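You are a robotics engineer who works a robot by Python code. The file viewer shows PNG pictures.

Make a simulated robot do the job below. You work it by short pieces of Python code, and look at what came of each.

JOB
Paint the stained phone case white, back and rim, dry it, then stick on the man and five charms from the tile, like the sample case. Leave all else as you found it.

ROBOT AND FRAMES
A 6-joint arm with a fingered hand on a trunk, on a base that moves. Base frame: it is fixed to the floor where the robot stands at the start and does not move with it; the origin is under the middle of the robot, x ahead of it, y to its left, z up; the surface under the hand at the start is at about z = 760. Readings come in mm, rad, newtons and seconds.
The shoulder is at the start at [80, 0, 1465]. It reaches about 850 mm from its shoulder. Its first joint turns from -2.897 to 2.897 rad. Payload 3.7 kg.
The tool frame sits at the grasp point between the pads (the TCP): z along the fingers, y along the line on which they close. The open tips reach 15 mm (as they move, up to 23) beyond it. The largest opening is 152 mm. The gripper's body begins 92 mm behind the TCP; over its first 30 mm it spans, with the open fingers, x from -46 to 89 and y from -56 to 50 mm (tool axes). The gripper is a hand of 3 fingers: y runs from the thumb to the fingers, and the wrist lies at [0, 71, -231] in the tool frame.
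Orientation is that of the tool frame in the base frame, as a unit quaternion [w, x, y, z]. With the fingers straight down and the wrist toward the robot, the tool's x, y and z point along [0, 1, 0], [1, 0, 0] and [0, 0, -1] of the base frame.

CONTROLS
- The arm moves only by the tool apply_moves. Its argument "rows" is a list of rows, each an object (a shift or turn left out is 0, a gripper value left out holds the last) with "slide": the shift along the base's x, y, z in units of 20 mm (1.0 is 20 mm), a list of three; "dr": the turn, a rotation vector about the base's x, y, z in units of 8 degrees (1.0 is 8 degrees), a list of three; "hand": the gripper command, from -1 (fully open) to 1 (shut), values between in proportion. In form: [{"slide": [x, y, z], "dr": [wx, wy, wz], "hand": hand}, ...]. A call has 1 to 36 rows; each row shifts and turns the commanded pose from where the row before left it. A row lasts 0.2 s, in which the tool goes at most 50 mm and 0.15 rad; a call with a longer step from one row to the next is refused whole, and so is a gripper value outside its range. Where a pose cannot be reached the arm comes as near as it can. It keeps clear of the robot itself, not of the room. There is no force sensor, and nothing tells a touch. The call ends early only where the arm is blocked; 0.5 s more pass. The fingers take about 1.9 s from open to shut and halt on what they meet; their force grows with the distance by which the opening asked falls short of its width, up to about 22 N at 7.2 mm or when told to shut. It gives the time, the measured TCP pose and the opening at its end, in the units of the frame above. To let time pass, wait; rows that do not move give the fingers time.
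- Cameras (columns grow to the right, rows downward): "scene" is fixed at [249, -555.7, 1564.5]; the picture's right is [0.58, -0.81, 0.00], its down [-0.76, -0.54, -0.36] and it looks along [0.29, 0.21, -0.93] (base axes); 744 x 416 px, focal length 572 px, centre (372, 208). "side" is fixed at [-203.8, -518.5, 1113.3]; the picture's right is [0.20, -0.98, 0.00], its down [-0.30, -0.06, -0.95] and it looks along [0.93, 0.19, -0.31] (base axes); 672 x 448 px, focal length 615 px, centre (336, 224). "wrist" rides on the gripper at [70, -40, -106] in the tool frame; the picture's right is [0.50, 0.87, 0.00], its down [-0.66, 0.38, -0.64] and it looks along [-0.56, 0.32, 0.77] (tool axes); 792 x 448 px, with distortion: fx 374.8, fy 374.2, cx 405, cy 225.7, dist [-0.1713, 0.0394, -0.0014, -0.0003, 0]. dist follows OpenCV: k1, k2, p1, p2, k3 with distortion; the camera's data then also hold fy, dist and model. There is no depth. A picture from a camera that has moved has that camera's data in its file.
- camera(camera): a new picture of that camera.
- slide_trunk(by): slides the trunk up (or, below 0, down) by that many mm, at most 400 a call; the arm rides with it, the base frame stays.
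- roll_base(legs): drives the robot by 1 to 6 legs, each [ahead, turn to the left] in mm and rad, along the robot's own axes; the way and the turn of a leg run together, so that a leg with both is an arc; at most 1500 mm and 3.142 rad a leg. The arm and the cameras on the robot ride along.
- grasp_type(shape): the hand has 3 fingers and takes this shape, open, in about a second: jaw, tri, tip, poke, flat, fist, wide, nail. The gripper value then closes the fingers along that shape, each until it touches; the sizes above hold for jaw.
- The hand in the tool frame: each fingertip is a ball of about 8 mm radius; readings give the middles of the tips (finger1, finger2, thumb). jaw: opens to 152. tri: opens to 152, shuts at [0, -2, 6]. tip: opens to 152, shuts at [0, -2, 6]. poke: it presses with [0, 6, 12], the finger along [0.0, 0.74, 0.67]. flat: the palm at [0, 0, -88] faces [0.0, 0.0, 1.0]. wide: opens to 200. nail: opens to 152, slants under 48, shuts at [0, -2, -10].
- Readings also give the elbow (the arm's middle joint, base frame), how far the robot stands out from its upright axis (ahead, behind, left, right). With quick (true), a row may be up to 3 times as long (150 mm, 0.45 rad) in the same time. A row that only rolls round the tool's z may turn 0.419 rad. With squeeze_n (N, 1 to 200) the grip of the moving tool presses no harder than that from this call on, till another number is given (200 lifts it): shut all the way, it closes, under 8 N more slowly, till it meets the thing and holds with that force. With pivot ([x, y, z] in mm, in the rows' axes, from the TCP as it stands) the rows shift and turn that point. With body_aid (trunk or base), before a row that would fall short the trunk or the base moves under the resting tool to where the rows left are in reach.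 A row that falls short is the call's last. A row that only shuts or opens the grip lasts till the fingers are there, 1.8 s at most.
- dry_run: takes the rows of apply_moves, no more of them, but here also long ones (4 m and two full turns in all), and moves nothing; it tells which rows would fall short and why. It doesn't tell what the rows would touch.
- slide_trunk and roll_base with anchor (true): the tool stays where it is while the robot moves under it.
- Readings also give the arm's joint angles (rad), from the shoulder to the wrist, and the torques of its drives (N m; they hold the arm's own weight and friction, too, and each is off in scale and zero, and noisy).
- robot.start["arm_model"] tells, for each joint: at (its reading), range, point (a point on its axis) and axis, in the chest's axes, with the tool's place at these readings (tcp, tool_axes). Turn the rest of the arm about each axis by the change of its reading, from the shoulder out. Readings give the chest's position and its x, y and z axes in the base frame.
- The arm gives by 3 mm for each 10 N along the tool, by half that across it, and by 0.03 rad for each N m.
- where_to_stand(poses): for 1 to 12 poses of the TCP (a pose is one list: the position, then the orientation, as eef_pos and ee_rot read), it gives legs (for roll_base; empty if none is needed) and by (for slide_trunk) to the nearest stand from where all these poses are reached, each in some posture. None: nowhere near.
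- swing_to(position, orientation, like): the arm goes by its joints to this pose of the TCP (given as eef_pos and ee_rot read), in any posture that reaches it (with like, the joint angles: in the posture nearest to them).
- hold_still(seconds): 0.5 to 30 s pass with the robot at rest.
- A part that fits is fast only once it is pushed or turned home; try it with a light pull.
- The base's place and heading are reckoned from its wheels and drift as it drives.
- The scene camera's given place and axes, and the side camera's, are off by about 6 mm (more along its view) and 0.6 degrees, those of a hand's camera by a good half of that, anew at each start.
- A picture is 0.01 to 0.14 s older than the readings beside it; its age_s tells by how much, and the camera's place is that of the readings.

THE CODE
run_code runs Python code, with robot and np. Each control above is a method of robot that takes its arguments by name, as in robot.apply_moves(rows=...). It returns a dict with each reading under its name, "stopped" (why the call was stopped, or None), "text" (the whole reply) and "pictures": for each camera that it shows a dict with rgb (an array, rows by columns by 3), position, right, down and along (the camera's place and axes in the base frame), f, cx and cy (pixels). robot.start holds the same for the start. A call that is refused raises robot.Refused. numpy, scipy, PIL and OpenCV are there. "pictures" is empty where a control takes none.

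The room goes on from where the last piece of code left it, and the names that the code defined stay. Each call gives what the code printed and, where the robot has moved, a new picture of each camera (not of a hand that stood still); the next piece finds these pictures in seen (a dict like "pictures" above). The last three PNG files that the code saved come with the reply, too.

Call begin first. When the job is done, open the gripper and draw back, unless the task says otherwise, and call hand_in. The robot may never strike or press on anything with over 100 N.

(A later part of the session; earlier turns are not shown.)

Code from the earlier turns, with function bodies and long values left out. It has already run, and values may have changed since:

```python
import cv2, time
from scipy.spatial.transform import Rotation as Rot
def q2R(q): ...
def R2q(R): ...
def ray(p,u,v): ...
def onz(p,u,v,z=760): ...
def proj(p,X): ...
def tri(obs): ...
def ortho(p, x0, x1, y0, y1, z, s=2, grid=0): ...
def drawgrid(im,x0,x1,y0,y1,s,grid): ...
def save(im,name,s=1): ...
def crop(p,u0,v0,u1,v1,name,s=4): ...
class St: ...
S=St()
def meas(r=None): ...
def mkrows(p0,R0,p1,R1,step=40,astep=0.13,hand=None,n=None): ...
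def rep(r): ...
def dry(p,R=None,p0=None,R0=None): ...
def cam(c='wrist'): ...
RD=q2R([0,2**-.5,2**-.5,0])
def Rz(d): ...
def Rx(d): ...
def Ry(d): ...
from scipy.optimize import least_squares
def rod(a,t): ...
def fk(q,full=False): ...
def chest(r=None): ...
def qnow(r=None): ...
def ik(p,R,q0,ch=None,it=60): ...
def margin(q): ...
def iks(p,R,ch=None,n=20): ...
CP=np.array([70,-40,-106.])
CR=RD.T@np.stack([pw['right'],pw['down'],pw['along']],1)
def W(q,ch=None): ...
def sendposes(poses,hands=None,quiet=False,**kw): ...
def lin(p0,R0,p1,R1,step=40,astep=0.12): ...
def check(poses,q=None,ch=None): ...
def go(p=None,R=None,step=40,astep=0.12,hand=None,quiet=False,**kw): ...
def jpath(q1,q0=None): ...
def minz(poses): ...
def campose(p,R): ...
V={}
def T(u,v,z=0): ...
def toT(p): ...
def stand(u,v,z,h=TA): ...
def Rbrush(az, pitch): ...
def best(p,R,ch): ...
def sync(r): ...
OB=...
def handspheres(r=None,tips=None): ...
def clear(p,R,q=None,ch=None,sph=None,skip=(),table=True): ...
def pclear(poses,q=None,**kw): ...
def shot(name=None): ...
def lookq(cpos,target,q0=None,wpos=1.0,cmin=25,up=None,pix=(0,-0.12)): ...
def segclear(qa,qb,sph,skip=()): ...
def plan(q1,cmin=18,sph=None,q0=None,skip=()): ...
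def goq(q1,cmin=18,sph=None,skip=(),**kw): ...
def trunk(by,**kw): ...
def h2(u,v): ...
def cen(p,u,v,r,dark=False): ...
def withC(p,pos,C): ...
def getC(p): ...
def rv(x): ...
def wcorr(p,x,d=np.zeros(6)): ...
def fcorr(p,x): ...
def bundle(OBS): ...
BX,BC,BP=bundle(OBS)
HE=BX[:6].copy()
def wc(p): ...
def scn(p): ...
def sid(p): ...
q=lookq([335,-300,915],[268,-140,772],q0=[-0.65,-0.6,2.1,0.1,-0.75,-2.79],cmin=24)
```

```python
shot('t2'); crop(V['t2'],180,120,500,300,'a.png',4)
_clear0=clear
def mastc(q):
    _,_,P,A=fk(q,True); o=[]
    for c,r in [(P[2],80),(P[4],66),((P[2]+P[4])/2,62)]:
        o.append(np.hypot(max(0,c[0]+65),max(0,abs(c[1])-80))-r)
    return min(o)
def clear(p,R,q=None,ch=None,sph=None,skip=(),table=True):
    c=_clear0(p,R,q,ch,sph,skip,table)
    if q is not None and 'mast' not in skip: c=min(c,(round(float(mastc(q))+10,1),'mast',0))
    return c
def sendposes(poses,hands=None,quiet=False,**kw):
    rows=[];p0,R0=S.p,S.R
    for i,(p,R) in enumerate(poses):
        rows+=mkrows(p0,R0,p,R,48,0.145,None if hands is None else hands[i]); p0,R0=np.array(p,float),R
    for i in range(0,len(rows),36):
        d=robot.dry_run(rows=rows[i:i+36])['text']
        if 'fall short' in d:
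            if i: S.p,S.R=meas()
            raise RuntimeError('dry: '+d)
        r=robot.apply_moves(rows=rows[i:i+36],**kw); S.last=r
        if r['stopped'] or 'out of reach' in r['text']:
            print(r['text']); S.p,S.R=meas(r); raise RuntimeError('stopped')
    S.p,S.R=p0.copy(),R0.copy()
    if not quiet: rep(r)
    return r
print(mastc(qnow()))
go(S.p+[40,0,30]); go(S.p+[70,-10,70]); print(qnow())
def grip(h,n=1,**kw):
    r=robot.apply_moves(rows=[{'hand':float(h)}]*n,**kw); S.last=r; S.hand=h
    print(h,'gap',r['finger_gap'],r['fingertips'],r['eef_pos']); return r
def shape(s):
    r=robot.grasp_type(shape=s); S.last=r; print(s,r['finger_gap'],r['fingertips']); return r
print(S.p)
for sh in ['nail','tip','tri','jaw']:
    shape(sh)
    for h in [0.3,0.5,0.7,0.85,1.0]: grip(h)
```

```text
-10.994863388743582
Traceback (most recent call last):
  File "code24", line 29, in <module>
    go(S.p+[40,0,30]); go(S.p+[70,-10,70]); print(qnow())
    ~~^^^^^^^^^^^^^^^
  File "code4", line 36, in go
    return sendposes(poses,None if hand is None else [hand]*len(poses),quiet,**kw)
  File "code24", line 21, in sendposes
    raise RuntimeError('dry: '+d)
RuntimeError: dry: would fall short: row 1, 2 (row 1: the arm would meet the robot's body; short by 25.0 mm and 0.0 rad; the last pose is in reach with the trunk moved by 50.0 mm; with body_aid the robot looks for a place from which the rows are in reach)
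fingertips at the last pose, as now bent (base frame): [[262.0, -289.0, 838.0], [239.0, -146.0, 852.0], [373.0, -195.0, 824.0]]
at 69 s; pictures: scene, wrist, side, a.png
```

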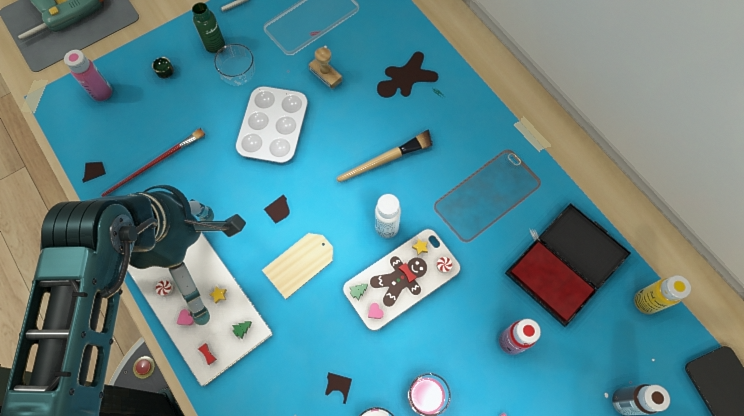

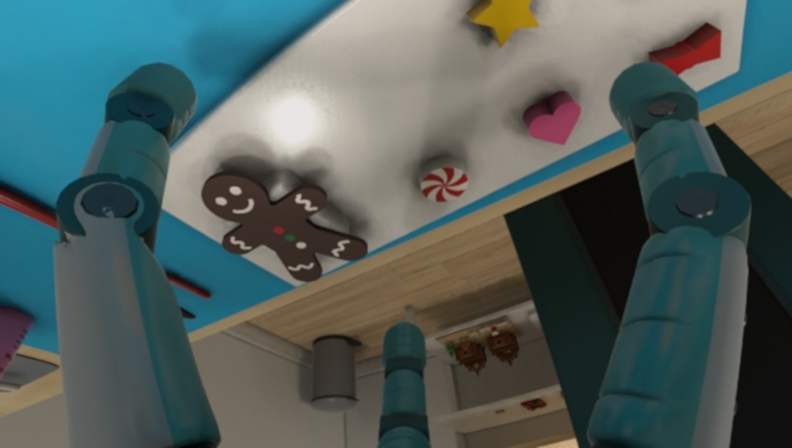

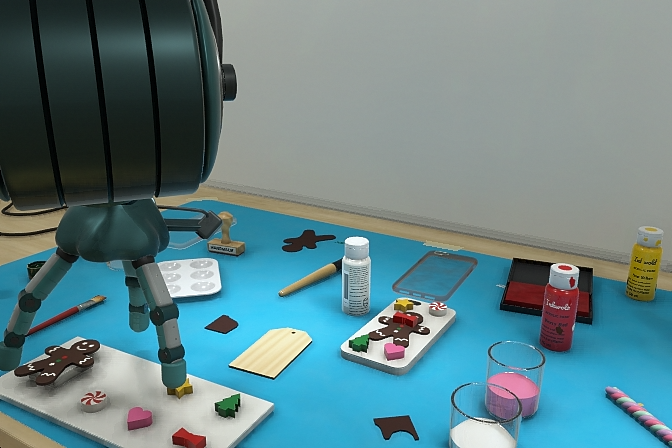

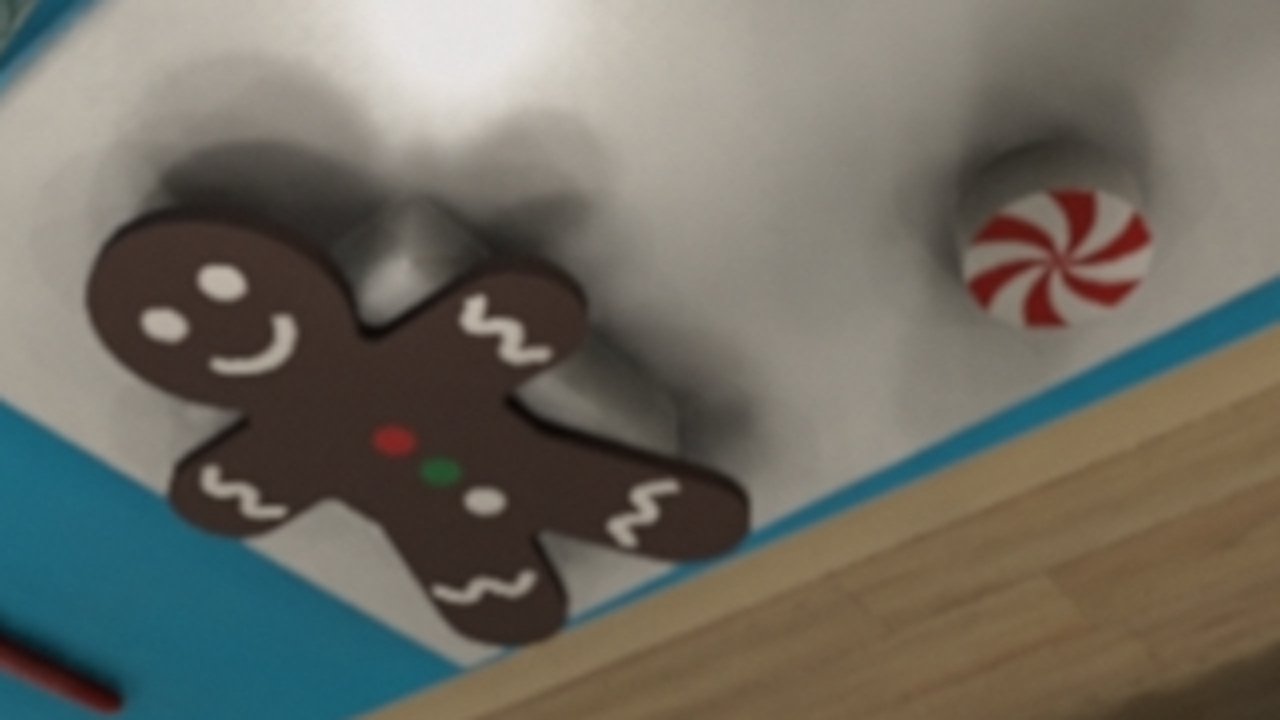

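```python
trunk(70)
q=qnow(); q1=q+np.array([0,0.3,-0.15,0,0,0]); ps=jpath(q1); print(W(q1)[0],pclear(ps,skip=('mast',))); sendposes(ps)
q2=np.array([-0.5,0.05,1.75,-0.5,-1.5,-2.0]); print(W(q2)[0]); goq(q2)
def grip(h,n=1,**kw):
    r=robot.apply_moves(rows=[{'hand':float(h)}]*n,**kw); S.last=r; S.hand=h
    print(h,'gap',r['finger_gap'],r['fingertips'],r['eef_pos']); return r
def shape(s):
    r=robot.grasp_type(shape=s); S.last=r; print(s,r['finger_gap'],r['fingertips']); return r
HS={}
for sh in ['nail','tip','tri','jaw']:
    shape(sh)
    for h in [0.0,0.3,0.5,0.7,0.85,1.0]:
        r=grip(h); HS[sh,h]=(r['finger_gap'],r['fingertips'],r['pictures'])
```

```text
trunk [59.6, -270.1, 1465.6] [251.8, -211.4, 884.1] None
[ 365.42 -136.76  900.08] (92.5, 'ch1', 0)
t 72.1 pos [ 366.2 -134.7  901. ] err [0.78 2.06 0.92] aerr [0.02 0.38 0.2 ] gap 151.8 stop None
[ 481.88 -279.45  914.86]
t 74.8 pos [ 483.3 -278.2  915.6] err [1.42 1.25 0.74] aerr [ 0.15 -0.27 -0.02] gap 151.8 stop None
nail 151.8 [[72.9, 42.1, 5.8], [-73.1, 42.1, 5.5], [0.1, -83.6, 5.5]]
0.0 gap 73.5 [[38.5, 21.5, 5.7], [-37.4, 21.8, 5.9], [0.0, -45.8, 5.8]] [480.8, -278.3, 914.6]
0.3 gap 52.1 [[28.9, 16.8, -7.6], [-29.0, 17.1, -6.7], [0.0, -35.4, -5.4]] [480.8, -278.3, 914.6]
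0.5 gap 39.8 [[24.4, 14.5, -10.1], [-24.0, 14.1, -10.5], [-0.2, -27.7, -9.9]] [480.8, -278.3, 914.6]
0.7 gap 20.7 [[12.7, 6.3, -12.2], [-13.5, 7.6, -12.8], [-0.3, -17.2, -11.8]] [480.8, -278.3, 914.6]
0.85 gap 11.4 [[13.1, 7.6, -10.1], [-11.3, 7.0, -10.2], [-0.1, -14.1, -10.2]] [480.8, -278.3, 914.6]
1.0 gap 0.2 [[6.2, 4.1, -9.3], [-7.1, 4.2, -8.8], [0.3, -8.3, -8.6]] [480.8, -278.3, 914.6]
tip 142.1 [[65.4, 37.5, 8.6], [-68.0, 38.7, 9.0], [0.0, -78.4, 8.3]]
0.0 gap 76.3 [[39.6, 23.5, 5.1], [-39.8, 23.0, 6.3], [-0.1, -47.0, 6.0]] [480.8, -278.3, 914.6]
0.3 gap 51.8 [[30.5, 17.0, 6.6], [-28.3, 16.9, 6.3], [0.0, -33.5, 5.8]] [480.8, -278.3, 914.6]
0.5 gap 38.1 [[21.2, 11.5, 4.9], [-19.7, 12.1, 4.8], [-0.7, -24.7, 5.2]] [480.8, -278.3, 914.6]
0.7 gap 24.3 [[12.6, 6.7, 4.0], [-12.2, 6.7, 2.7], [0.1, -15.4, 3.8]] [480.8, -278.3, 914.6]
0.85 gap 10.4 [[8.7, 5.0, 4.5], [-8.9, 5.9, 3.8], [-0.2, -10.9, 5.0]] [480.8, -278.3, 914.6]
1.0 gap 0.2 [[5.7, 3.8, 6.1], [-6.3, 4.4, 5.9], [-0.2, -6.5, 6.2]] [480.8, -278.3, 914.6]
tri 140.2 [[67.2, 38.4, 9.6], [-65.6, 37.3, 9.1], [0.1, -78.2, 9.2]]
0.0 gap 74.8 [[38.7, 21.9, 6.9], [-38.9, 23.4, 6.4], [-0.4, -46.4, 5.4]] [480.8, -278.3, 914.6]
0.3 gap 52.0 [[29.2, 16.4, 5.9], [-29.7, 16.3, 5.3], [0.6, -35.1, 5.5]] [480.8, -278.3, 914.6]
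0.5 gap 34.2 [[18.9, 10.9, 4.8], [-19.6, 11.0, 4.9], [0.1, -22.9, 5.2]] [480.8, -278.3, 914.6]
0.7 gap 22.4 [[16.8, 9.9, 6.2], [-16.9, 10.5, 6.2], [-0.4, -19.2, 5.4]] [480.8, -278.3, 914.6]
0.85 gap 9.9 [[10.5, 6.3, 5.5], [-9.7, 6.1, 5.0], [0.0, -12.1, 6.3]] [480.8, -278.3, 914.6]
1.0 gap 0.0 [[6.6, 3.1, 6.6], [-7.1, 3.8, 6.7], [-0.2, -6.2, 6.0]] [480.8, -278.3, 914.6]
jaw 141.7 [[69.1, 40.5, 7.8], [-67.5, 39.0, 8.4], [-0.3, -81.1, 7.6]]
0.0 gap 74.7 [[39.7, 22.8, 6.2], [-39.2, 22.8, 5.8], [-0.3, -45.9, 7.3]] [480.8, -278.3, 914.6]
0.3 gap 52.7 [[30.0, 17.4, 6.2], [-29.6, 16.8, 5.7], [-0.3, -35.1, 6.1]] [480.8, -278.3, 914.6]
0.5 gap 37.2 [[22.7, 13.3, 6.2], [-23.3, 12.8, 6.2], [0.3, -26.9, 5.8]] [480.8, -278.3, 914.6]
0.7 gap 23.3 [[18.3, 10.1, 5.7], [-16.6, 10.1, 6.0], [0.5, -20.2, 6.2]] [480.8, -278.3, 914.6]
0.85 gap 11.8 [[12.5, 7.2, 6.1], [-12.3, 6.9, 5.5], [0.3, -14.8, 5.4]] [480.8, -278.3, 914.6]
1.0 gap 0.1 [[5.6, 4.1, 5.8], [-6.4, 4.2, 6.4], [0.4, -6.1, 6.8]] [480.8, -278.3, 914.6]
at 109 s; pictures: scene, wrist, side
```

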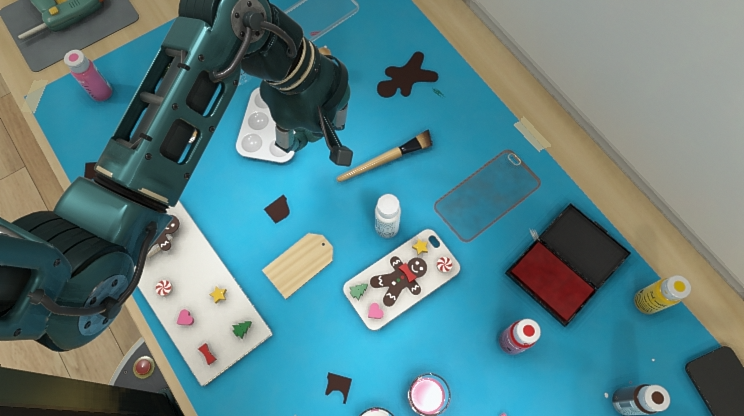

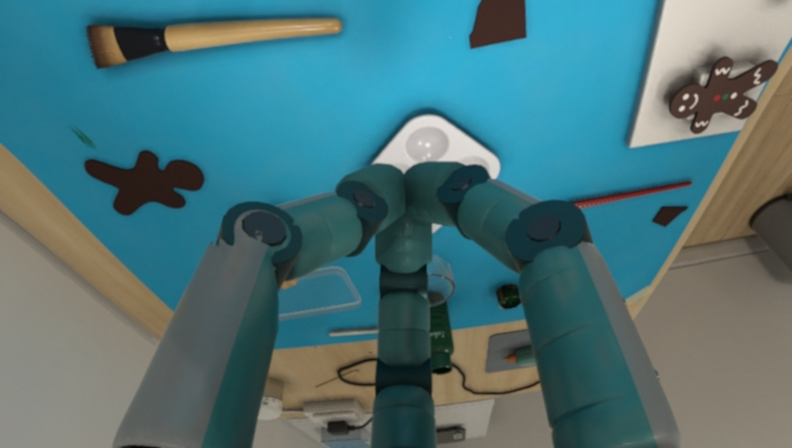

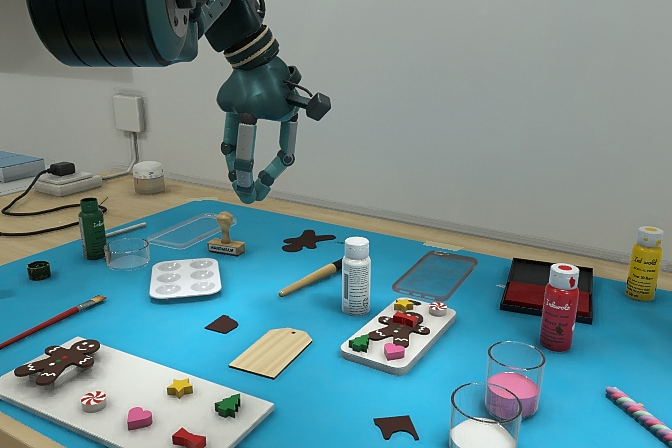

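```python
shot('b0')
def orthoF(p,org,ang,a0,a1,b0,b1,z,s=5,grid=10,ex=None):
    # picture in a frame at org, a-axis (up) along heading ang, b-axis (left)
    A=Rz(ang); aa=a1-np.arange(int((a1-a0)*s))/s; bb=b1-np.arange(int((b1-b0)*s))/s
    AA,BB=np.meshgrid(aa,bb,indexing='ij')
    X=np.stack([AA.ravel(),BB.ravel(),np.zeros(AA.size)],1)@A.T+np.array([org[0],org[1],z])
    uv=proj(p,X).astype(np.float32)
    im=cv2.remap(p['rgb'],uv[:,0].reshape(AA.shape),uv[:,1].reshape(AA.shape),cv2.INTER_CUBIC)
    return drawgrid(im,a0,a1,b0,b1,s,grid) if grid else im
org=BP['bend']; 
ims=[orthoF(p,org,-28.5,-10,180,-25,25,767.5,6) for p in (BC['c0'],BC['c3'],BC['c4'],wc(V['b0']),BC['c1'])]
save(np.hstack(ims),'o.png')
```

```text
at 109 s; pictures: o.png
```

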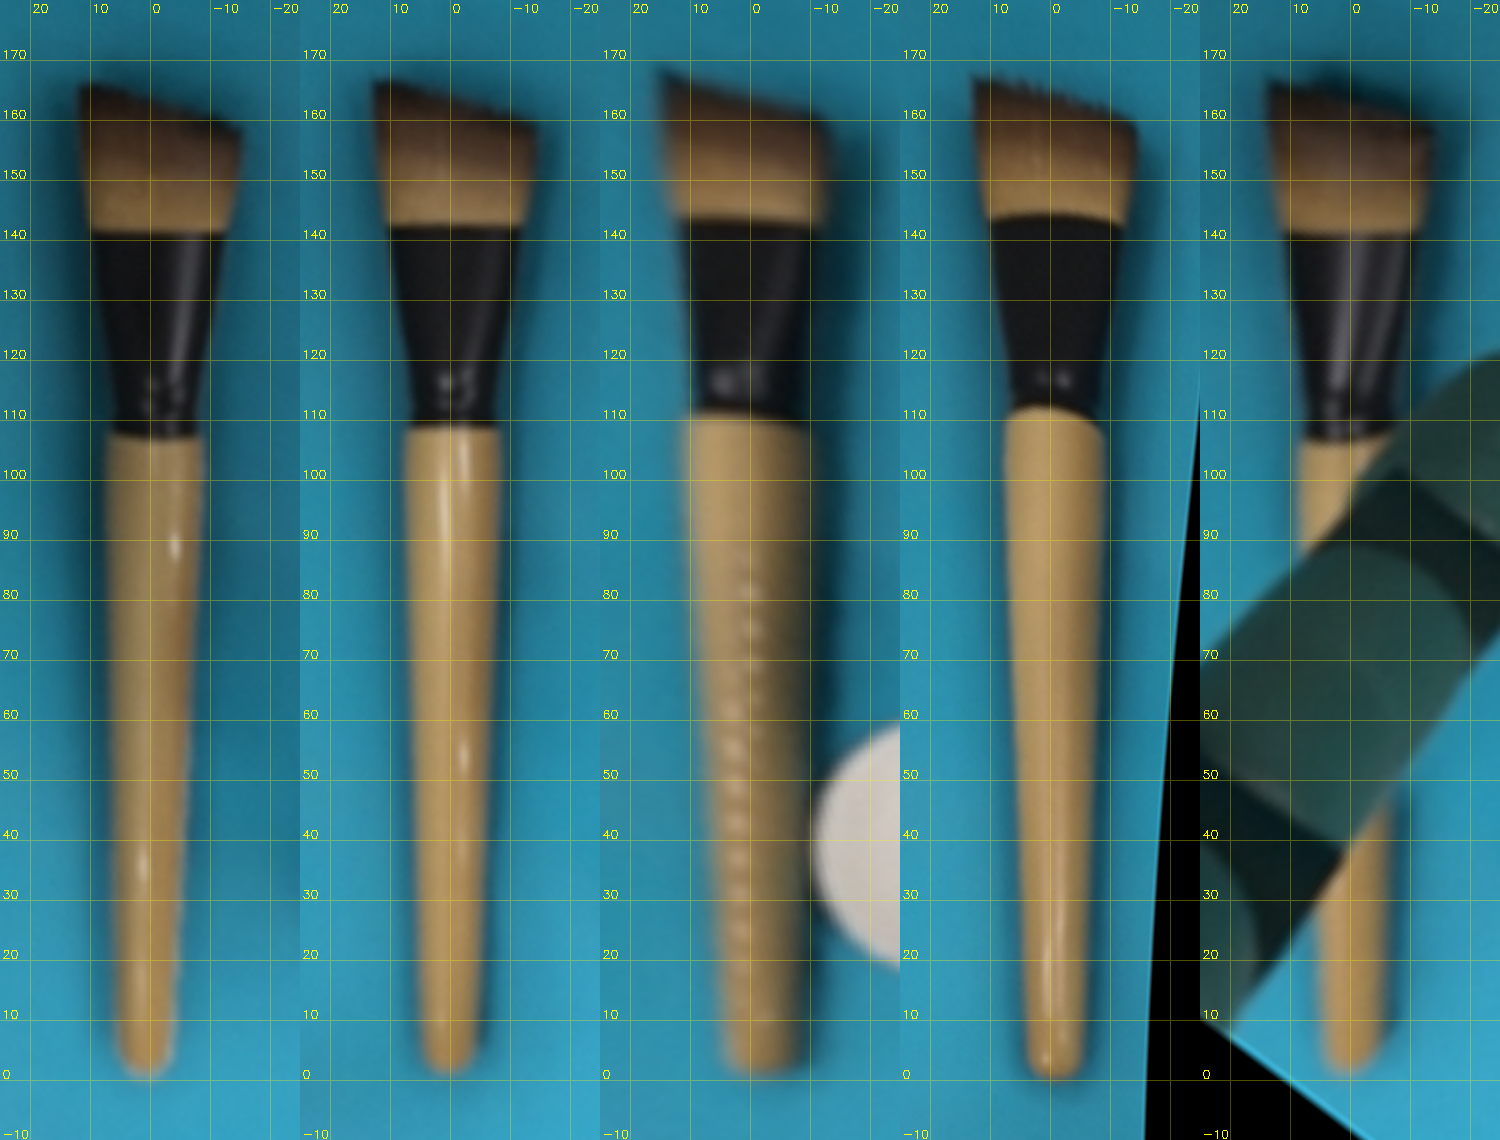

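```python
G0=np.array([239,-559,790.])
q=lookq([270,-440,960],G0,q0=[0.6,-0.2,1.5,-0.8,-1.6,-1.2],pix=(0,-0.35))
goq(q); shot('g1'); save(V['g1'],'a.png',2)
q=lookq([190,-580,990],G0,q0=[1.1,-0.2,1.7,-0.3,-1.2,-2.6],pix=(0,-0.35))
goq(q); shot('g2'); save(V['g2'],'b.png',2)
```

```text
q [-0.18  0.18  0.81 -1.23 -1.91 -1.02] tcp [ 287.96 -513.46  850.88] cam [ 268.67 -441.08  960.99] along [ 0.19 -0.53 -0.82] (33.5, 'whiteg', 14)
t 112.5 pos [ 287.  -511.7  851.3] err [-0.96  1.76  0.42] aerr [0.14 0.06 0.19] gap 0.1 stop None
q [ 0.54 -0.27  1.87 -0.57 -1.03 -2.37] tcp [ 250.98 -547.87  876.45] cam [ 189.71 -580.89  989.99] along [ 0.49  0.27 -0.83] (25.0, 'mast', 0)
t 115.8 pos [ 250.2 -548.7  875.3] err [-0.78 -0.83 -1.15] aerr [ 0.09 -0.1   0.1 ] gap 0.1 stop None
at 116 s; pictures: scene, wrist, side, a.png, b.png
```

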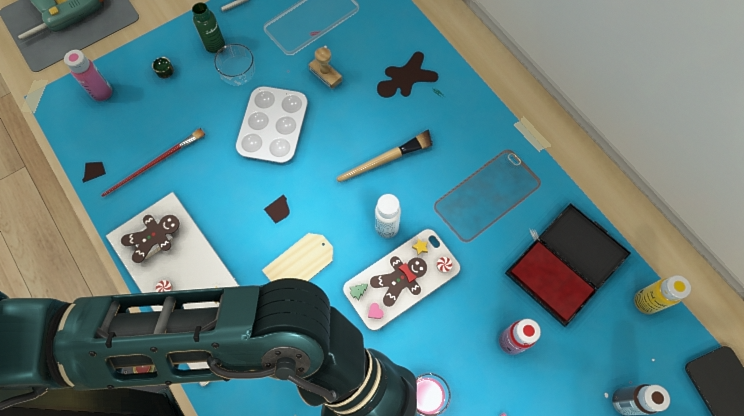

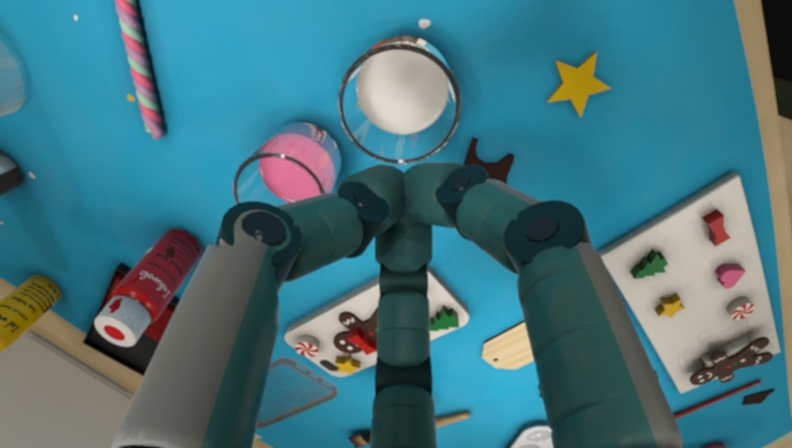

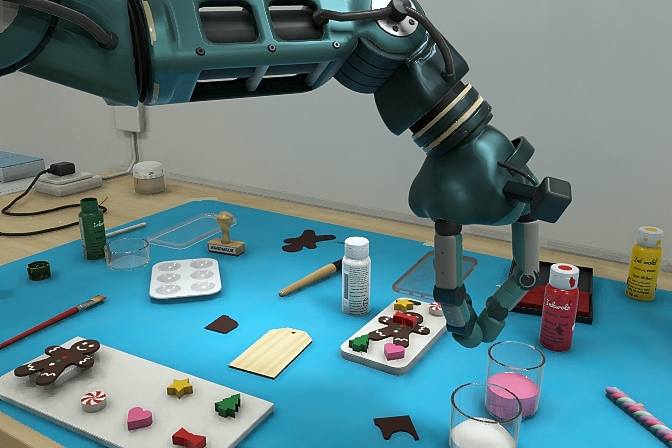

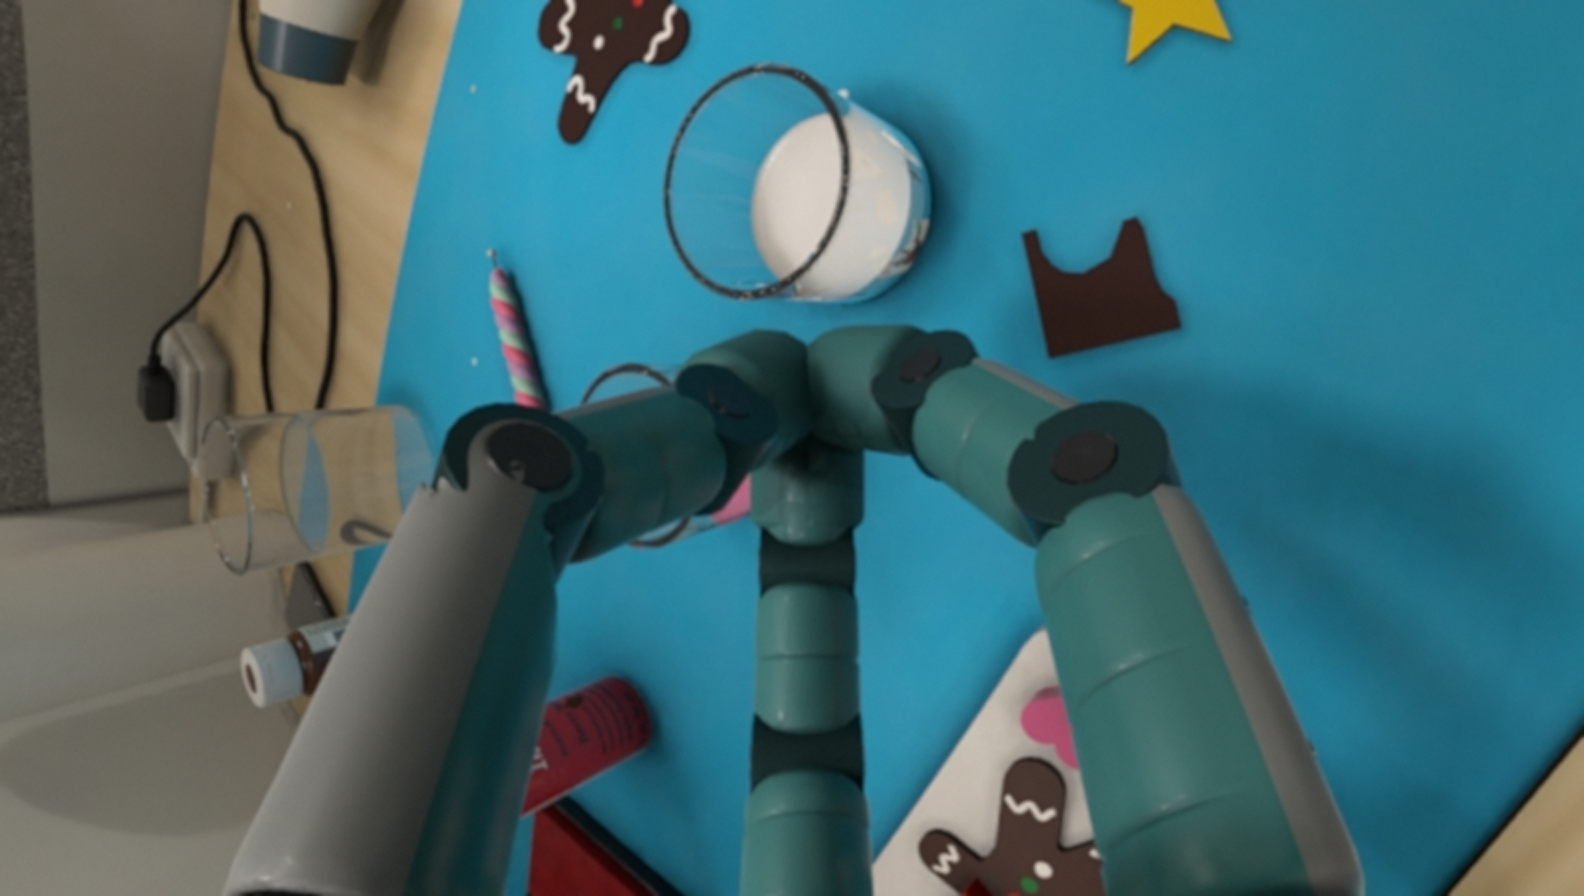

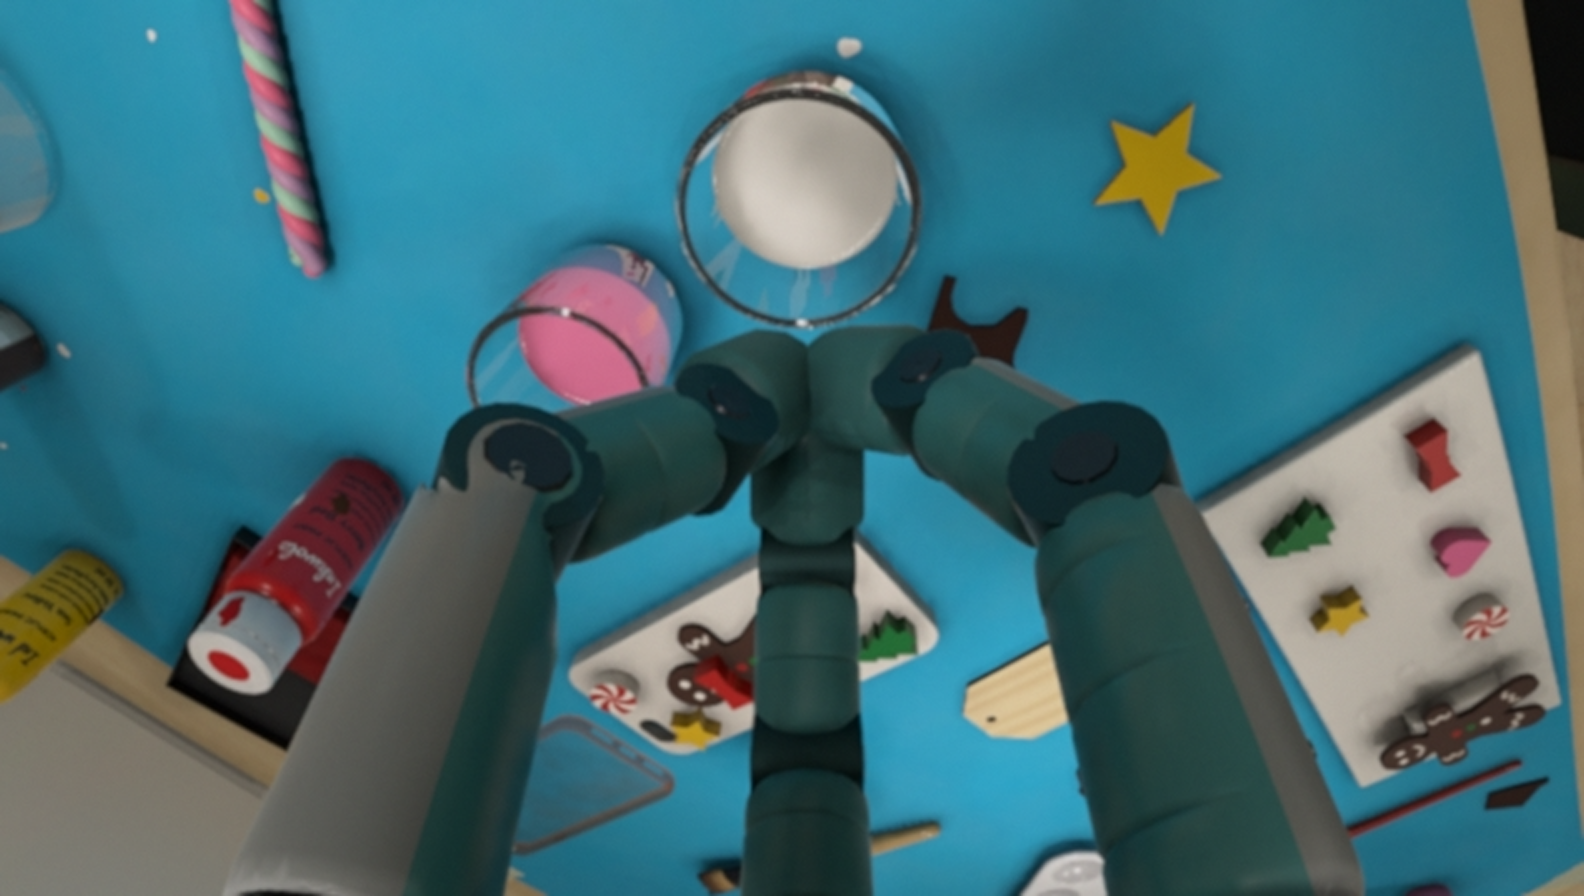

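```python
def fitcircle(obs,x0):
    def f(x):
        return np.array([np.linalg.norm(onz(p,*h2(*uv),x[2])[:2]-x[:2])-x[3] for p,L in obs for uv in L])
    s=least_squares(f,x0); return s.x,np.abs(s.fun).max()
g1,g2=wc(V['g1']),wc(V['g2'])
print('rim',fitcircle([(g1,[(770,67),(667,195),(745,296),(846,165),(700,100),(825,95),(690,262),(815,255)]),(g2,[(800,91),(680,205),(802,324),(917,205),(715,125),(885,125),(715,288),(885,287)])],[240,-558,815,28]))
print('paint',fitcircle([(g1,[(753,210),(911,195),(835,113),(825,292),(780,140)]),(g2,[(713,180),(897,175),(806,268),(740,240),(872,240)])],[240,-558,775,28]))
print('water rim',onz(g1,*h2(227,494),855),onz(g1,*h2(305,482),825))
```

```text
rim (array([ 236.4 , -560.57,  810.03,   27.91]), np.float64(0.8656420414603474))
paint (array([ 236.56, -560.37,  775.17,   25.81]), np.float64(0.9085179966083494))
water rim [ 367.54 -817.54  855.  ] [ 362.27 -800.2   825.  ]
at 116 s; pictures: none, as the robot has not moved
```

```python
OB['whiteg']=(236.5,-560.5,30,811); OB['pinkg']=(314,-592,29,812); OB['white']=(481,-411,18,855); OB['red']=(440,-648.6,18,856); OB['water']=(380,-835,42,860)
GL=np.array([236.5,-560.5,775.2])
bdir=Rz(-28.6)[:,0]; RB=Rz(61.4)@RD
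PB=np.array([498.1,-305.9,0])+52*bdir+4.8*RB[:,1]; PB[2]=774.5
sphB=handspheres(tips=[[17,10,6],[-17,10,6],[0,-19,6]])
c0,cR=chest()
CC=np.array([611.,-506.5]); 
for z in [1280,1320,1360,1400]:
    ch=(np.array([c0[0],c0[1],z]),cR); print('trunk',z)
    q=best(PB,RB,ch); print(' grasp',q,None if q is None else clear(PB,RB,q,ch,sphB,table=False))
    for pitch in (65,85):
      for az in [-106,-85,-60,-40,-16]:
        R=Rbrush(az,pitch); o=[]
        for tip in [(695,-495,762),(675,-570,762),(548,-447,762),(525,-520,762),(236,-560,766),(236,-560,850)]:
            p=np.array(tip)+R[:,0]*112; q=best(p,R,ch)
            o.append('--' if q is None else f'{margin(q):.2f}/{clear(p,R,q,ch,sphB)[0]:.0f}')
        print(' ',pitch,az,o)
```

```text
trunk 1280
 grasp None None
  65 -106 ['--', '--', '--', '--', '0.34/-55', '0.03/-42']
  65 -85 ['0.28/69', '0.41/58', '0.13/11', '0.34/18', '0.32/19', '0.02/18']
  65 -60 ['0.93/50', '1.18/50', '0.70/5', '0.70/15', '0.41/22', '0.12/67']
  65 -40 ['1.26/47', '1.18/59', '0.67/2', '0.72/23', '0.03/22', '--']
  65 -16 ['0.97/62', '0.85/56', '0.76/2', '0.60/40', '--', '--']
  85 -106 ['--', '--', '--', '--', '0.13/-70', '0.11/-70']
  85 -85 ['--', '0.26/29', '--', '0.21/-23', '0.45/20', '0.20/31']
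  85 -60 ['0.71/10', '0.88/-27', '0.59/-13', '0.77/-27', '0.21/20', '0.19/68']
  85 -40 ['1.21/-27', '1.17/2', '0.79/-22', '0.82/-9', '--', '--']
  85 -16 ['1.03/18', '0.86/-1', '0.87/-21', '0.62/24', '--', '--']
trunk 1320
 grasp [-0.43  0.46  1.15 -0.62 -1.96 -1.13] (29.7, 'white', 18)
  65 -106 ['--', '--', '--', '--', '0.41/-52', '0.17/-52']
  65 -85 ['0.35/69', '0.49/58', '0.13/11', '0.32/18', '0.48/19', '0.16/19']
  65 -60 ['0.79/54', '0.99/54', '0.80/5', '0.85/15', '0.47/22', '0.26/66']
  65 -40 ['1.08/47', '0.98/59', '0.82/2', '0.87/23', '0.07/22', '--']
  65 -16 ['0.90/62', '0.66/56', '0.86/2', '0.66/40', '--', '--']
  85 -106 ['--', '--', '--', '--', '0.12/-66', '0.13/-70']
  85 -85 ['--', '--', '--', '0.20/-23', '0.50/14', '0.36/27']
  85 -60 ['0.60/10', '0.69/-27', '0.57/-13', '0.83/-27', '0.23/20', '0.20/68']
  85 -40 ['0.72/-27', '0.92/2', '0.90/-22', '0.97/-9', '--', '--']
  85 -16 ['0.85/18', '0.58/-1', '0.88/-21', '0.63/24', '--', '--']
trunk 1360
 grasp [-0.43  0.49  0.94 -0.59 -1.81 -1.03] (29.7, 'white', 18)
  65 -106 ['--', '--', '--', '0.00/29', '0.65/-44', '0.32/-55']
  65 -85 ['--', '--', '0.19/11', '0.40/18', '0.62/18', '0.31/19']
  65 -60 ['0.74/54', '0.71/54', '0.62/5', '1.02/15', '0.52/22', '0.40/67']
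  65 -40 ['0.83/47', '0.70/59', '0.99/2', '1.04/23', '0.12/22', '0.02/73']
  65 -16 ['0.57/62', '--', '0.92/2', '0.71/40', '--', '--']
  85 -106 ['--', '--', '--', '--', '0.08/-48', '0.13/-70']
  85 -85 ['--', '--', '--', '0.16/-23', '0.56/8', '0.44/21']
  85 -60 ['--', '0.32/-27', '0.50/-13', '0.67/-27', '0.25/20', '0.21/69']
  85 -40 ['0.43/-27', '0.54/2', '0.55/-22', '0.96/-9', '--', '--']
  85 -16 ['0.30/18', '--', '0.87/-21', '0.63/24', '--', '--']
trunk 1400
 grasp [-0.43  0.58  0.62 -0.57 -1.62 -0.9 ] (29.7, 'white', 18)
  65 -106 ['--', '--', '--', '0.05/29', '0.69/-32', '0.42/-52']
  65 -85 ['--', '--', '0.24/11', '0.46/18', '0.67/19', '0.47/19']
  65 -60 ['--', '--', '0.70/5', '1.12/15', '0.56/22', '0.46/66']
  65 -40 ['0.32/47', '--', '1.10/2', '1.15/23', '0.18/22', '0.07/73']
  65 -16 ['--', '--', '0.96/2', '0.76/40', '--', '--']
  85 -106 ['--', '--', '--', '--', '0.03/-25', '0.12/-68']
  85 -85 ['--', '--', '--', '0.07/-23', '0.57/8', '0.49/14']
  85 -60 ['--', '--', '0.37/-13', '0.49/-27', '0.27/20', '0.23/69']
  85 -40 ['--', '--', '0.41/-22', '0.77/-9', '--', '--']
  85 -16 ['--', '--', '0.85/-21', '0.63/24', '--', '--']
at 116 s; pictures: none, as the robot has not moved
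```

```python
grip(0.35)
qa=np.array([0.0,0.15,1.9,-0.5,-1.4,-2.0]); print(W(qa)[0]); goq(qa)
trunk(-115)
q,e=ik(PB+[0,0,110],RB,[-0.43,0.46,1.3,-0.62,-1.9,-1.13]); print(q,e)
q,e=ik(PB+[0,0,45],RB,[-0.43,0.46,1.3,-0.62,-1.9,-1.13]); print(q,e)
goq(q,cmin=15)
def settle(tol=0.4,it=2,p=None,R=None):
    # make the measured pose equal the wanted one
    p=S.p.copy() if p is None else np.array(p,float); R=S.R.copy() if R is None else R
    for i in range(it):
        pm,Rm=meas()
        if np.linalg.norm(pm-p)<tol and Rot.from_matrix(R@Rm.T).magnitude()<0.004: break
        S.p,S.R=pm,Rm; sendposes([(p,R)],quiet=True)
    S.p,S.R=p,R; rep(S.last)
settle(p=PB+[0,0,45],R=RB)
p=wc(shot('b1'))
im=p['rgb'].copy()
for a in range(0,166,15):
    u=proj(p,np.array([498.1,-305.9,765+a*0.03])+a*bdir)[0]
    if abs(u[0])<2000: cv2.circle(im,tuple(int(round(x)) for x in u),1,(255,0,0),-1)
save(im,'a.png',2)
```

```text
0.35 gap 49.4 [[28.0, 15.1, 6.0], [-28.5, 15.7, 5.6], [-0.5, -31.9, 5.1]] [250.2, -548.6, 875.4]
[ 539.02 -482.34 1010.66]
t 119.1 pos [ 539.6 -479.3 1011.3] err [0.58 3.04 0.64] aerr [ 0.09 -0.08  0.15] gap 49.4 stop None
trunk [57.8, -269.1, 1350.3] [539.7, -479.8, 896.8] None
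[-0.43  0.49  1.42 -0.73 -2.01 -1.34] 0.23264296752926086
[-0.43  0.47  1.2  -0.64 -2.   -1.17] 2.28225830206812e-06
t 122.9 pos [ 545.9 -325.7  817.9] err [-0.17  0.86 -1.6 ] aerr [-0.14 -0.08  0.22] gap 49.6 stop None
t 124.2 pos [ 545.4 -325.1  819.6] err [-0.65  1.48  0.1 ] aerr [0.22 0.42 0.22] gap 49.6 stop None
at 124 s; pictures: scene, wrist, side, a.png
```

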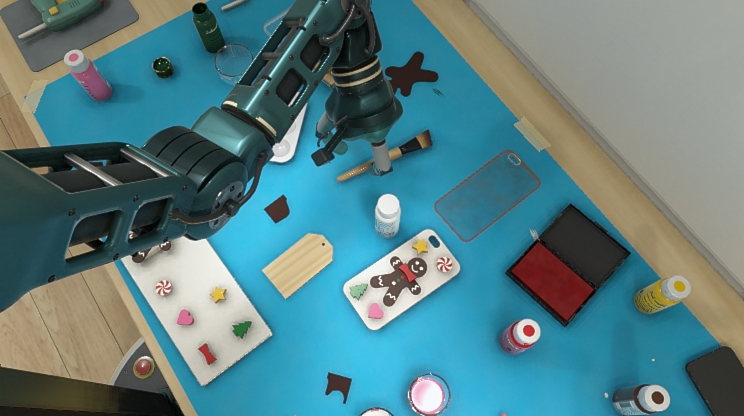

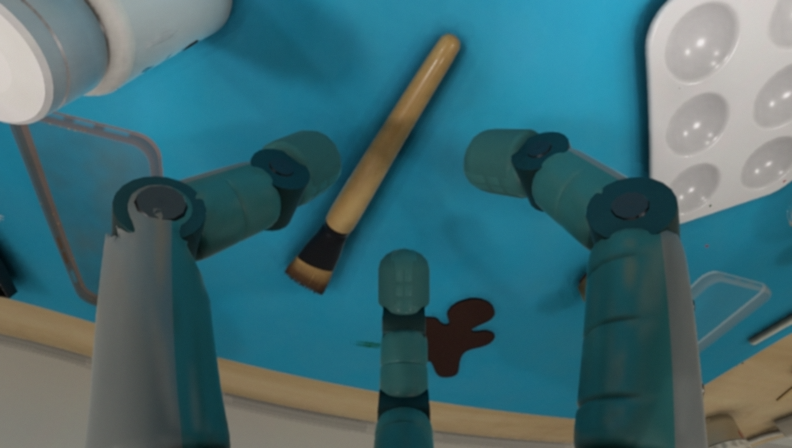

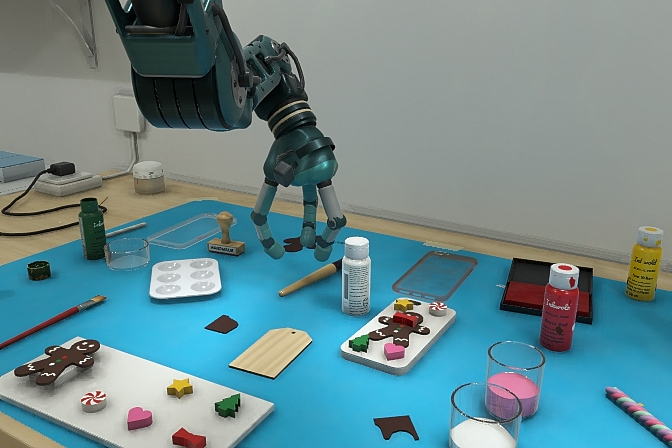

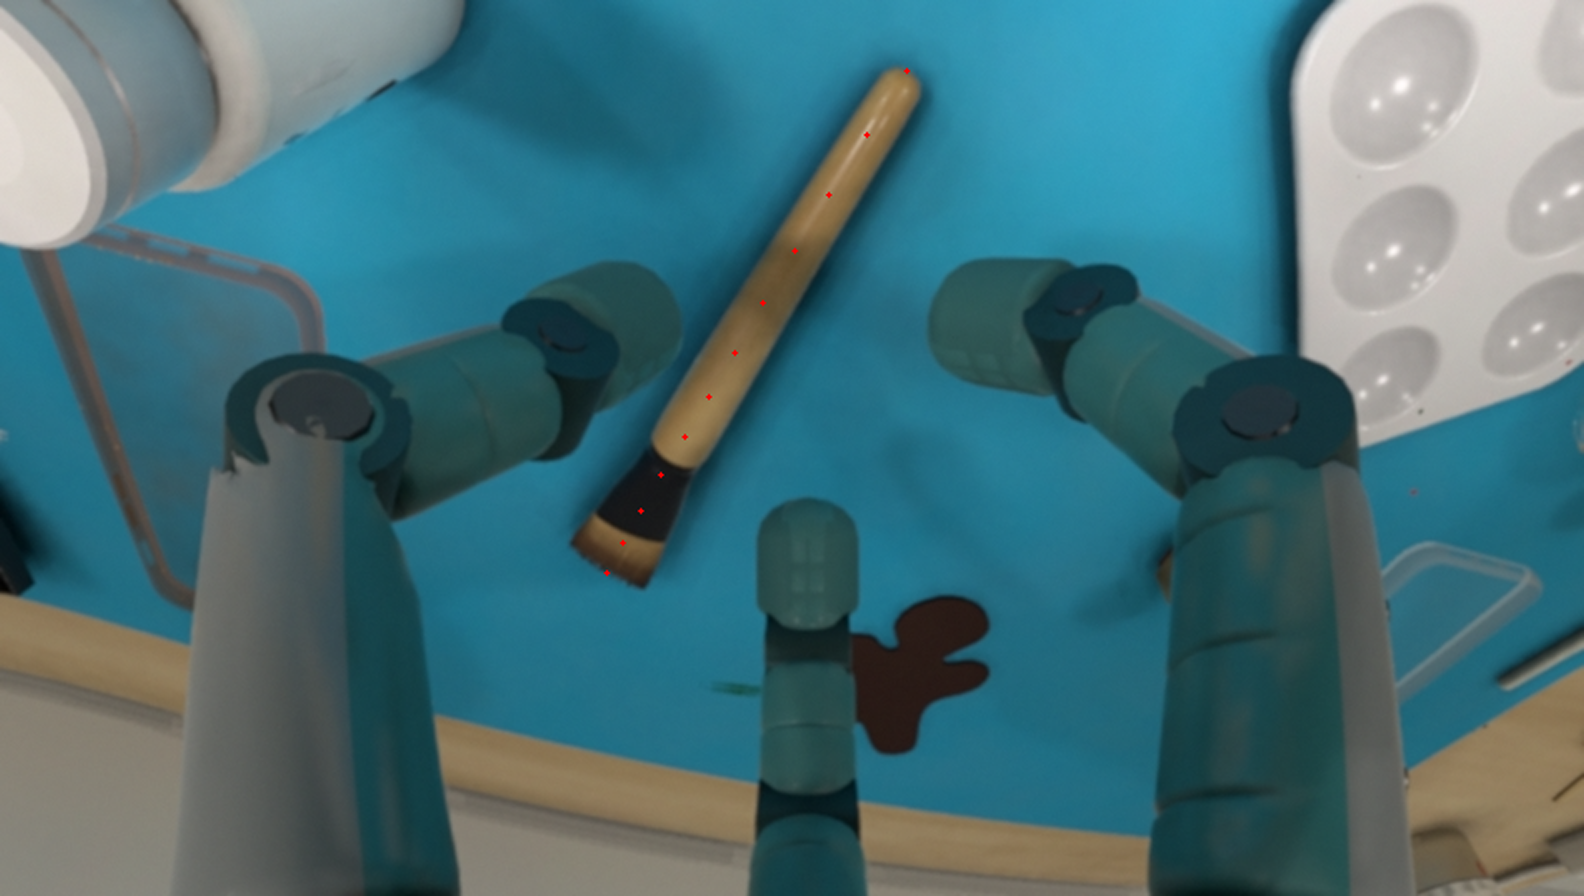

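```python
for k in ['c0','c1','c2','c3','c4','c5','t1','b0','g1','g2','b1']:
    p=V[k]; print(k,p['Tp']-p['cmd'][0],np.degrees(Rot.from_matrix(p['TR']@p['cmd'][1].T).as_rotvec()))
LOG=[]
def rep(r):
    p,R=meas(r); e=p-S.p; a=np.degrees(Rot.from_matrix(R@S.R.T).as_rotvec()); 
    pw=r['pictures'].get('wrist'); s=''
    if pw is not None:
        TR=getC(pw)@CR.T; s='pic',np.array(pw['position'])-TR@CP-S.p
    LOG.append(np.r_[e,a])
    print('t',r['t'],'cmd',S.p,'err',e,'aerr',a,'fk',W(qnow(r))[0]-S.p,*s,'gap',r['finger_gap'],'tq',r['joint torques'])
for z in [805,795,788,783,780]:
    go([PB[0],PB[1],z],step=10)
```

```text
c0 [ 0.88  1.76 -0.03] [0.09 0.   0.09]
c1 [ 0.57  0.52 -0.83] [ 0.03 -0.17  0.2 ]
c2 [ 1.11  0.82 -0.21] [ 0.08 -0.01 -0.01]
c3 [ 0.93  1.51 -1.02] [-0.24  0.08  0.1 ]
c4 [ 0.05 -0.2   0.92] [0.   0.17 0.02]
c5 [1.22 1.48 1.27] [-0.25 -0.35  0.39]
t1 [ 2.65 -0.79  2.32] [-0.14 -0.09  0.34]
b0 [ 0.66  1.18 -1.78] [ 0.02 -0.08  0.2 ]
g1 [-1.3   2.61  0.19] [0.14 0.1  0.2 ]
g2 [-1.64  0.37 -0.76] [ 0.14 -0.13  0.  ]
b1 [-0.32  1.4   1.38] [0.19 0.31 0.12]
t 124.8 cmd [ 546.05 -326.58  805.  ] err [0.95 0.58 1.6 ] aerr [0.22 0.42 0.22] fk [-0.42  1.15  1.81] gap 49.6 tq [0.15, 12.38, -0.04, 4.92, -0.52, -0.2, -0.04]
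t 125.4 cmd [ 546.05 -326.58  795.  ] err [0.65 0.08 2.2 ] aerr [0.22 0.42 0.22] fk [-0.74  0.8   1.73] gap 49.6 tq [0.2, 12.93, -0.05, 4.75, -0.55, -0.23, -0.06]
t 126.0 cmd [ 546.05 -326.58  788.  ] err [-1.05 -0.22  1.3 ] aerr [0.22 0.42 0.22] fk [-0.98  0.74  1.46] gap 49.6 tq [0.46, 12.71, -0.03, 4.77, -0.5, -0.24, -0.05]
t 126.5 cmd [ 546.05 -326.58  783.  ] err [-1.25 -0.22  2.5 ] aerr [0.22 0.42 0.22] fk [-1.33  0.63  1.98] gap 49.6 tq [0.62, 13.24, -0.05, 4.7, -0.49, -0.19, -0.05]
t 127.2 cmd [ 546.05 -326.58  780.  ] err [-0.45 -0.32  0.6 ] aerr [0.22 0.42 0.22] fk [-1.09  1.06  0.41] gap 49.6 tq [0.65, 13.32, -0.02, 4.34, -0.46, -0.17, -0.02]
at 127 s; pictures: scene, wrist, side
```

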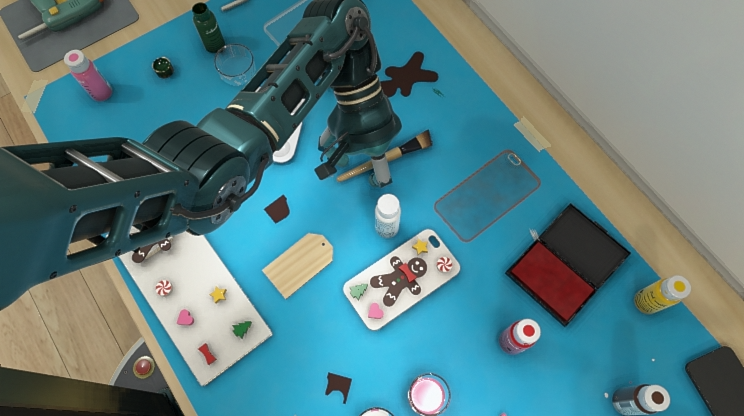

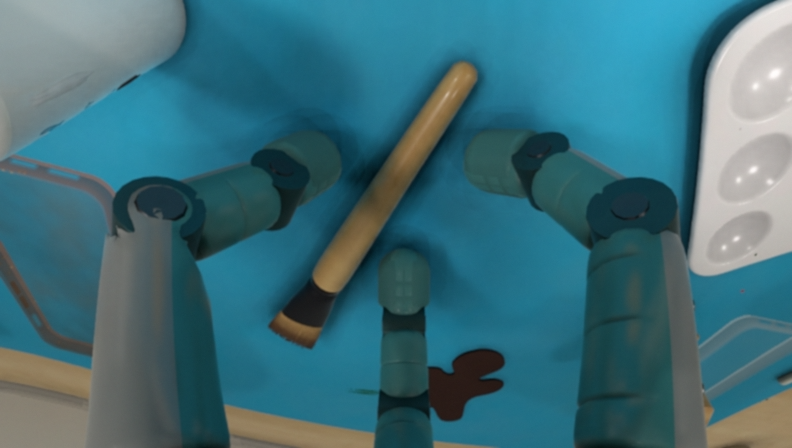

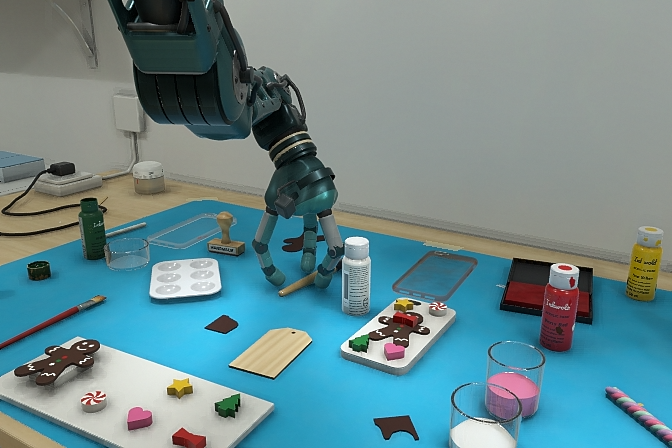

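```python
def truepose():
    p=shot(); return p['Tp'],p['TR']
for z in [778,776.5,775.5,774.5,773.5,772.5]:
    go([PB[0],PB[1],z],step=10); print('   pic',truepose()[0], S.last['fingertips'])
```

```text
t 127.8 cmd [ 546.05 -326.58  778.  ] err [-0.95  0.38  0.5 ] aerr [0.22 0.42 0.22] fk [-0.99  0.7   1.08] gap 49.6 tq [0.51, 13.24, -0.08, 4.28, -0.45, -0.16, -0.03]
   pic [ 546.06 -326.04  777.99] [[28.0, 15.1, 6.0], [-28.5, 15.7, 5.6], [-0.5, -31.9, 5.1]]
t 128.2 cmd [ 546.05 -326.58  776.5 ] err [-0.25 -0.02  0.9 ] aerr [0.22 0.42 0.22] fk [-1.1   0.95  1.24] gap 49.6 tq [0.48, 13.27, -0.03, 4.35, -0.49, -0.19, -0.04]
   pic [ 545.15 -326.33  775.89] [[28.0, 15.1, 6.0], [-28.5, 15.7, 5.6], [-0.5, -31.9, 5.1]]
t 128.7 cmd [ 546.05 -326.58  775.5 ] err [-0.35  0.48  1.  ] aerr [0.22 0.42 0.22] fk [-0.68  0.73  1.39] gap 49.6 tq [0.46, 13.25, -0.08, 4.34, -0.5, -0.19, -0.04]
   pic [ 545.14 -326.67  776.63] [[28.0, 15.1, 6.0], [-28.5, 15.7, 5.6], [-0.5, -31.9, 5.1]]
t 129.2 cmd [ 546.05 -326.58  774.5 ] err [-0.05  0.48  1.5 ] aerr [0.17 0.19 0.11] fk [-0.53  1.04  1.72] gap 49.6 tq [0.42, 12.57, 0.01, 4.09, -0.37, -0.13, -0.04]
   pic [ 545.71 -325.65  776.95] [[28.0, 15.1, 6.0], [-28.5, 15.7, 5.6], [-0.5, -31.9, 5.1]]
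t 129.4 cmd [ 546.05 -326.58  773.5 ] err [-0.35  0.98  1.6 ] aerr [0.28 0.17 0.11] fk [-0.41  0.93  2.58] gap 49.6 tq [0.54, 12.29, -0.04, 3.61, -0.32, 0.0, 0.01]
   pic [ 545.76 -325.74  776.89] [[28.0, 15.1, 6.0], [-28.5, 15.7, 5.6], [-0.5, -31.9, 5.1]]
t 129.7 cmd [ 546.05 -326.58  772.5 ] err [-0.25  0.88  2.4 ] aerr [0.28 0.17 0.11] fk [-0.16  1.04  3.59] gap 49.9 tq [0.62, 11.51, -0.07, 3.29, -0.17, 0.17, 0.08]
   pic [ 545.89 -325.74  776.71] [[28.0, 15.1, 6.0], [-28.5, 15.7, 5.6], [-0.5, -31.9, 5.1]]
at 130 s; pictures: scene, wrist, side
```

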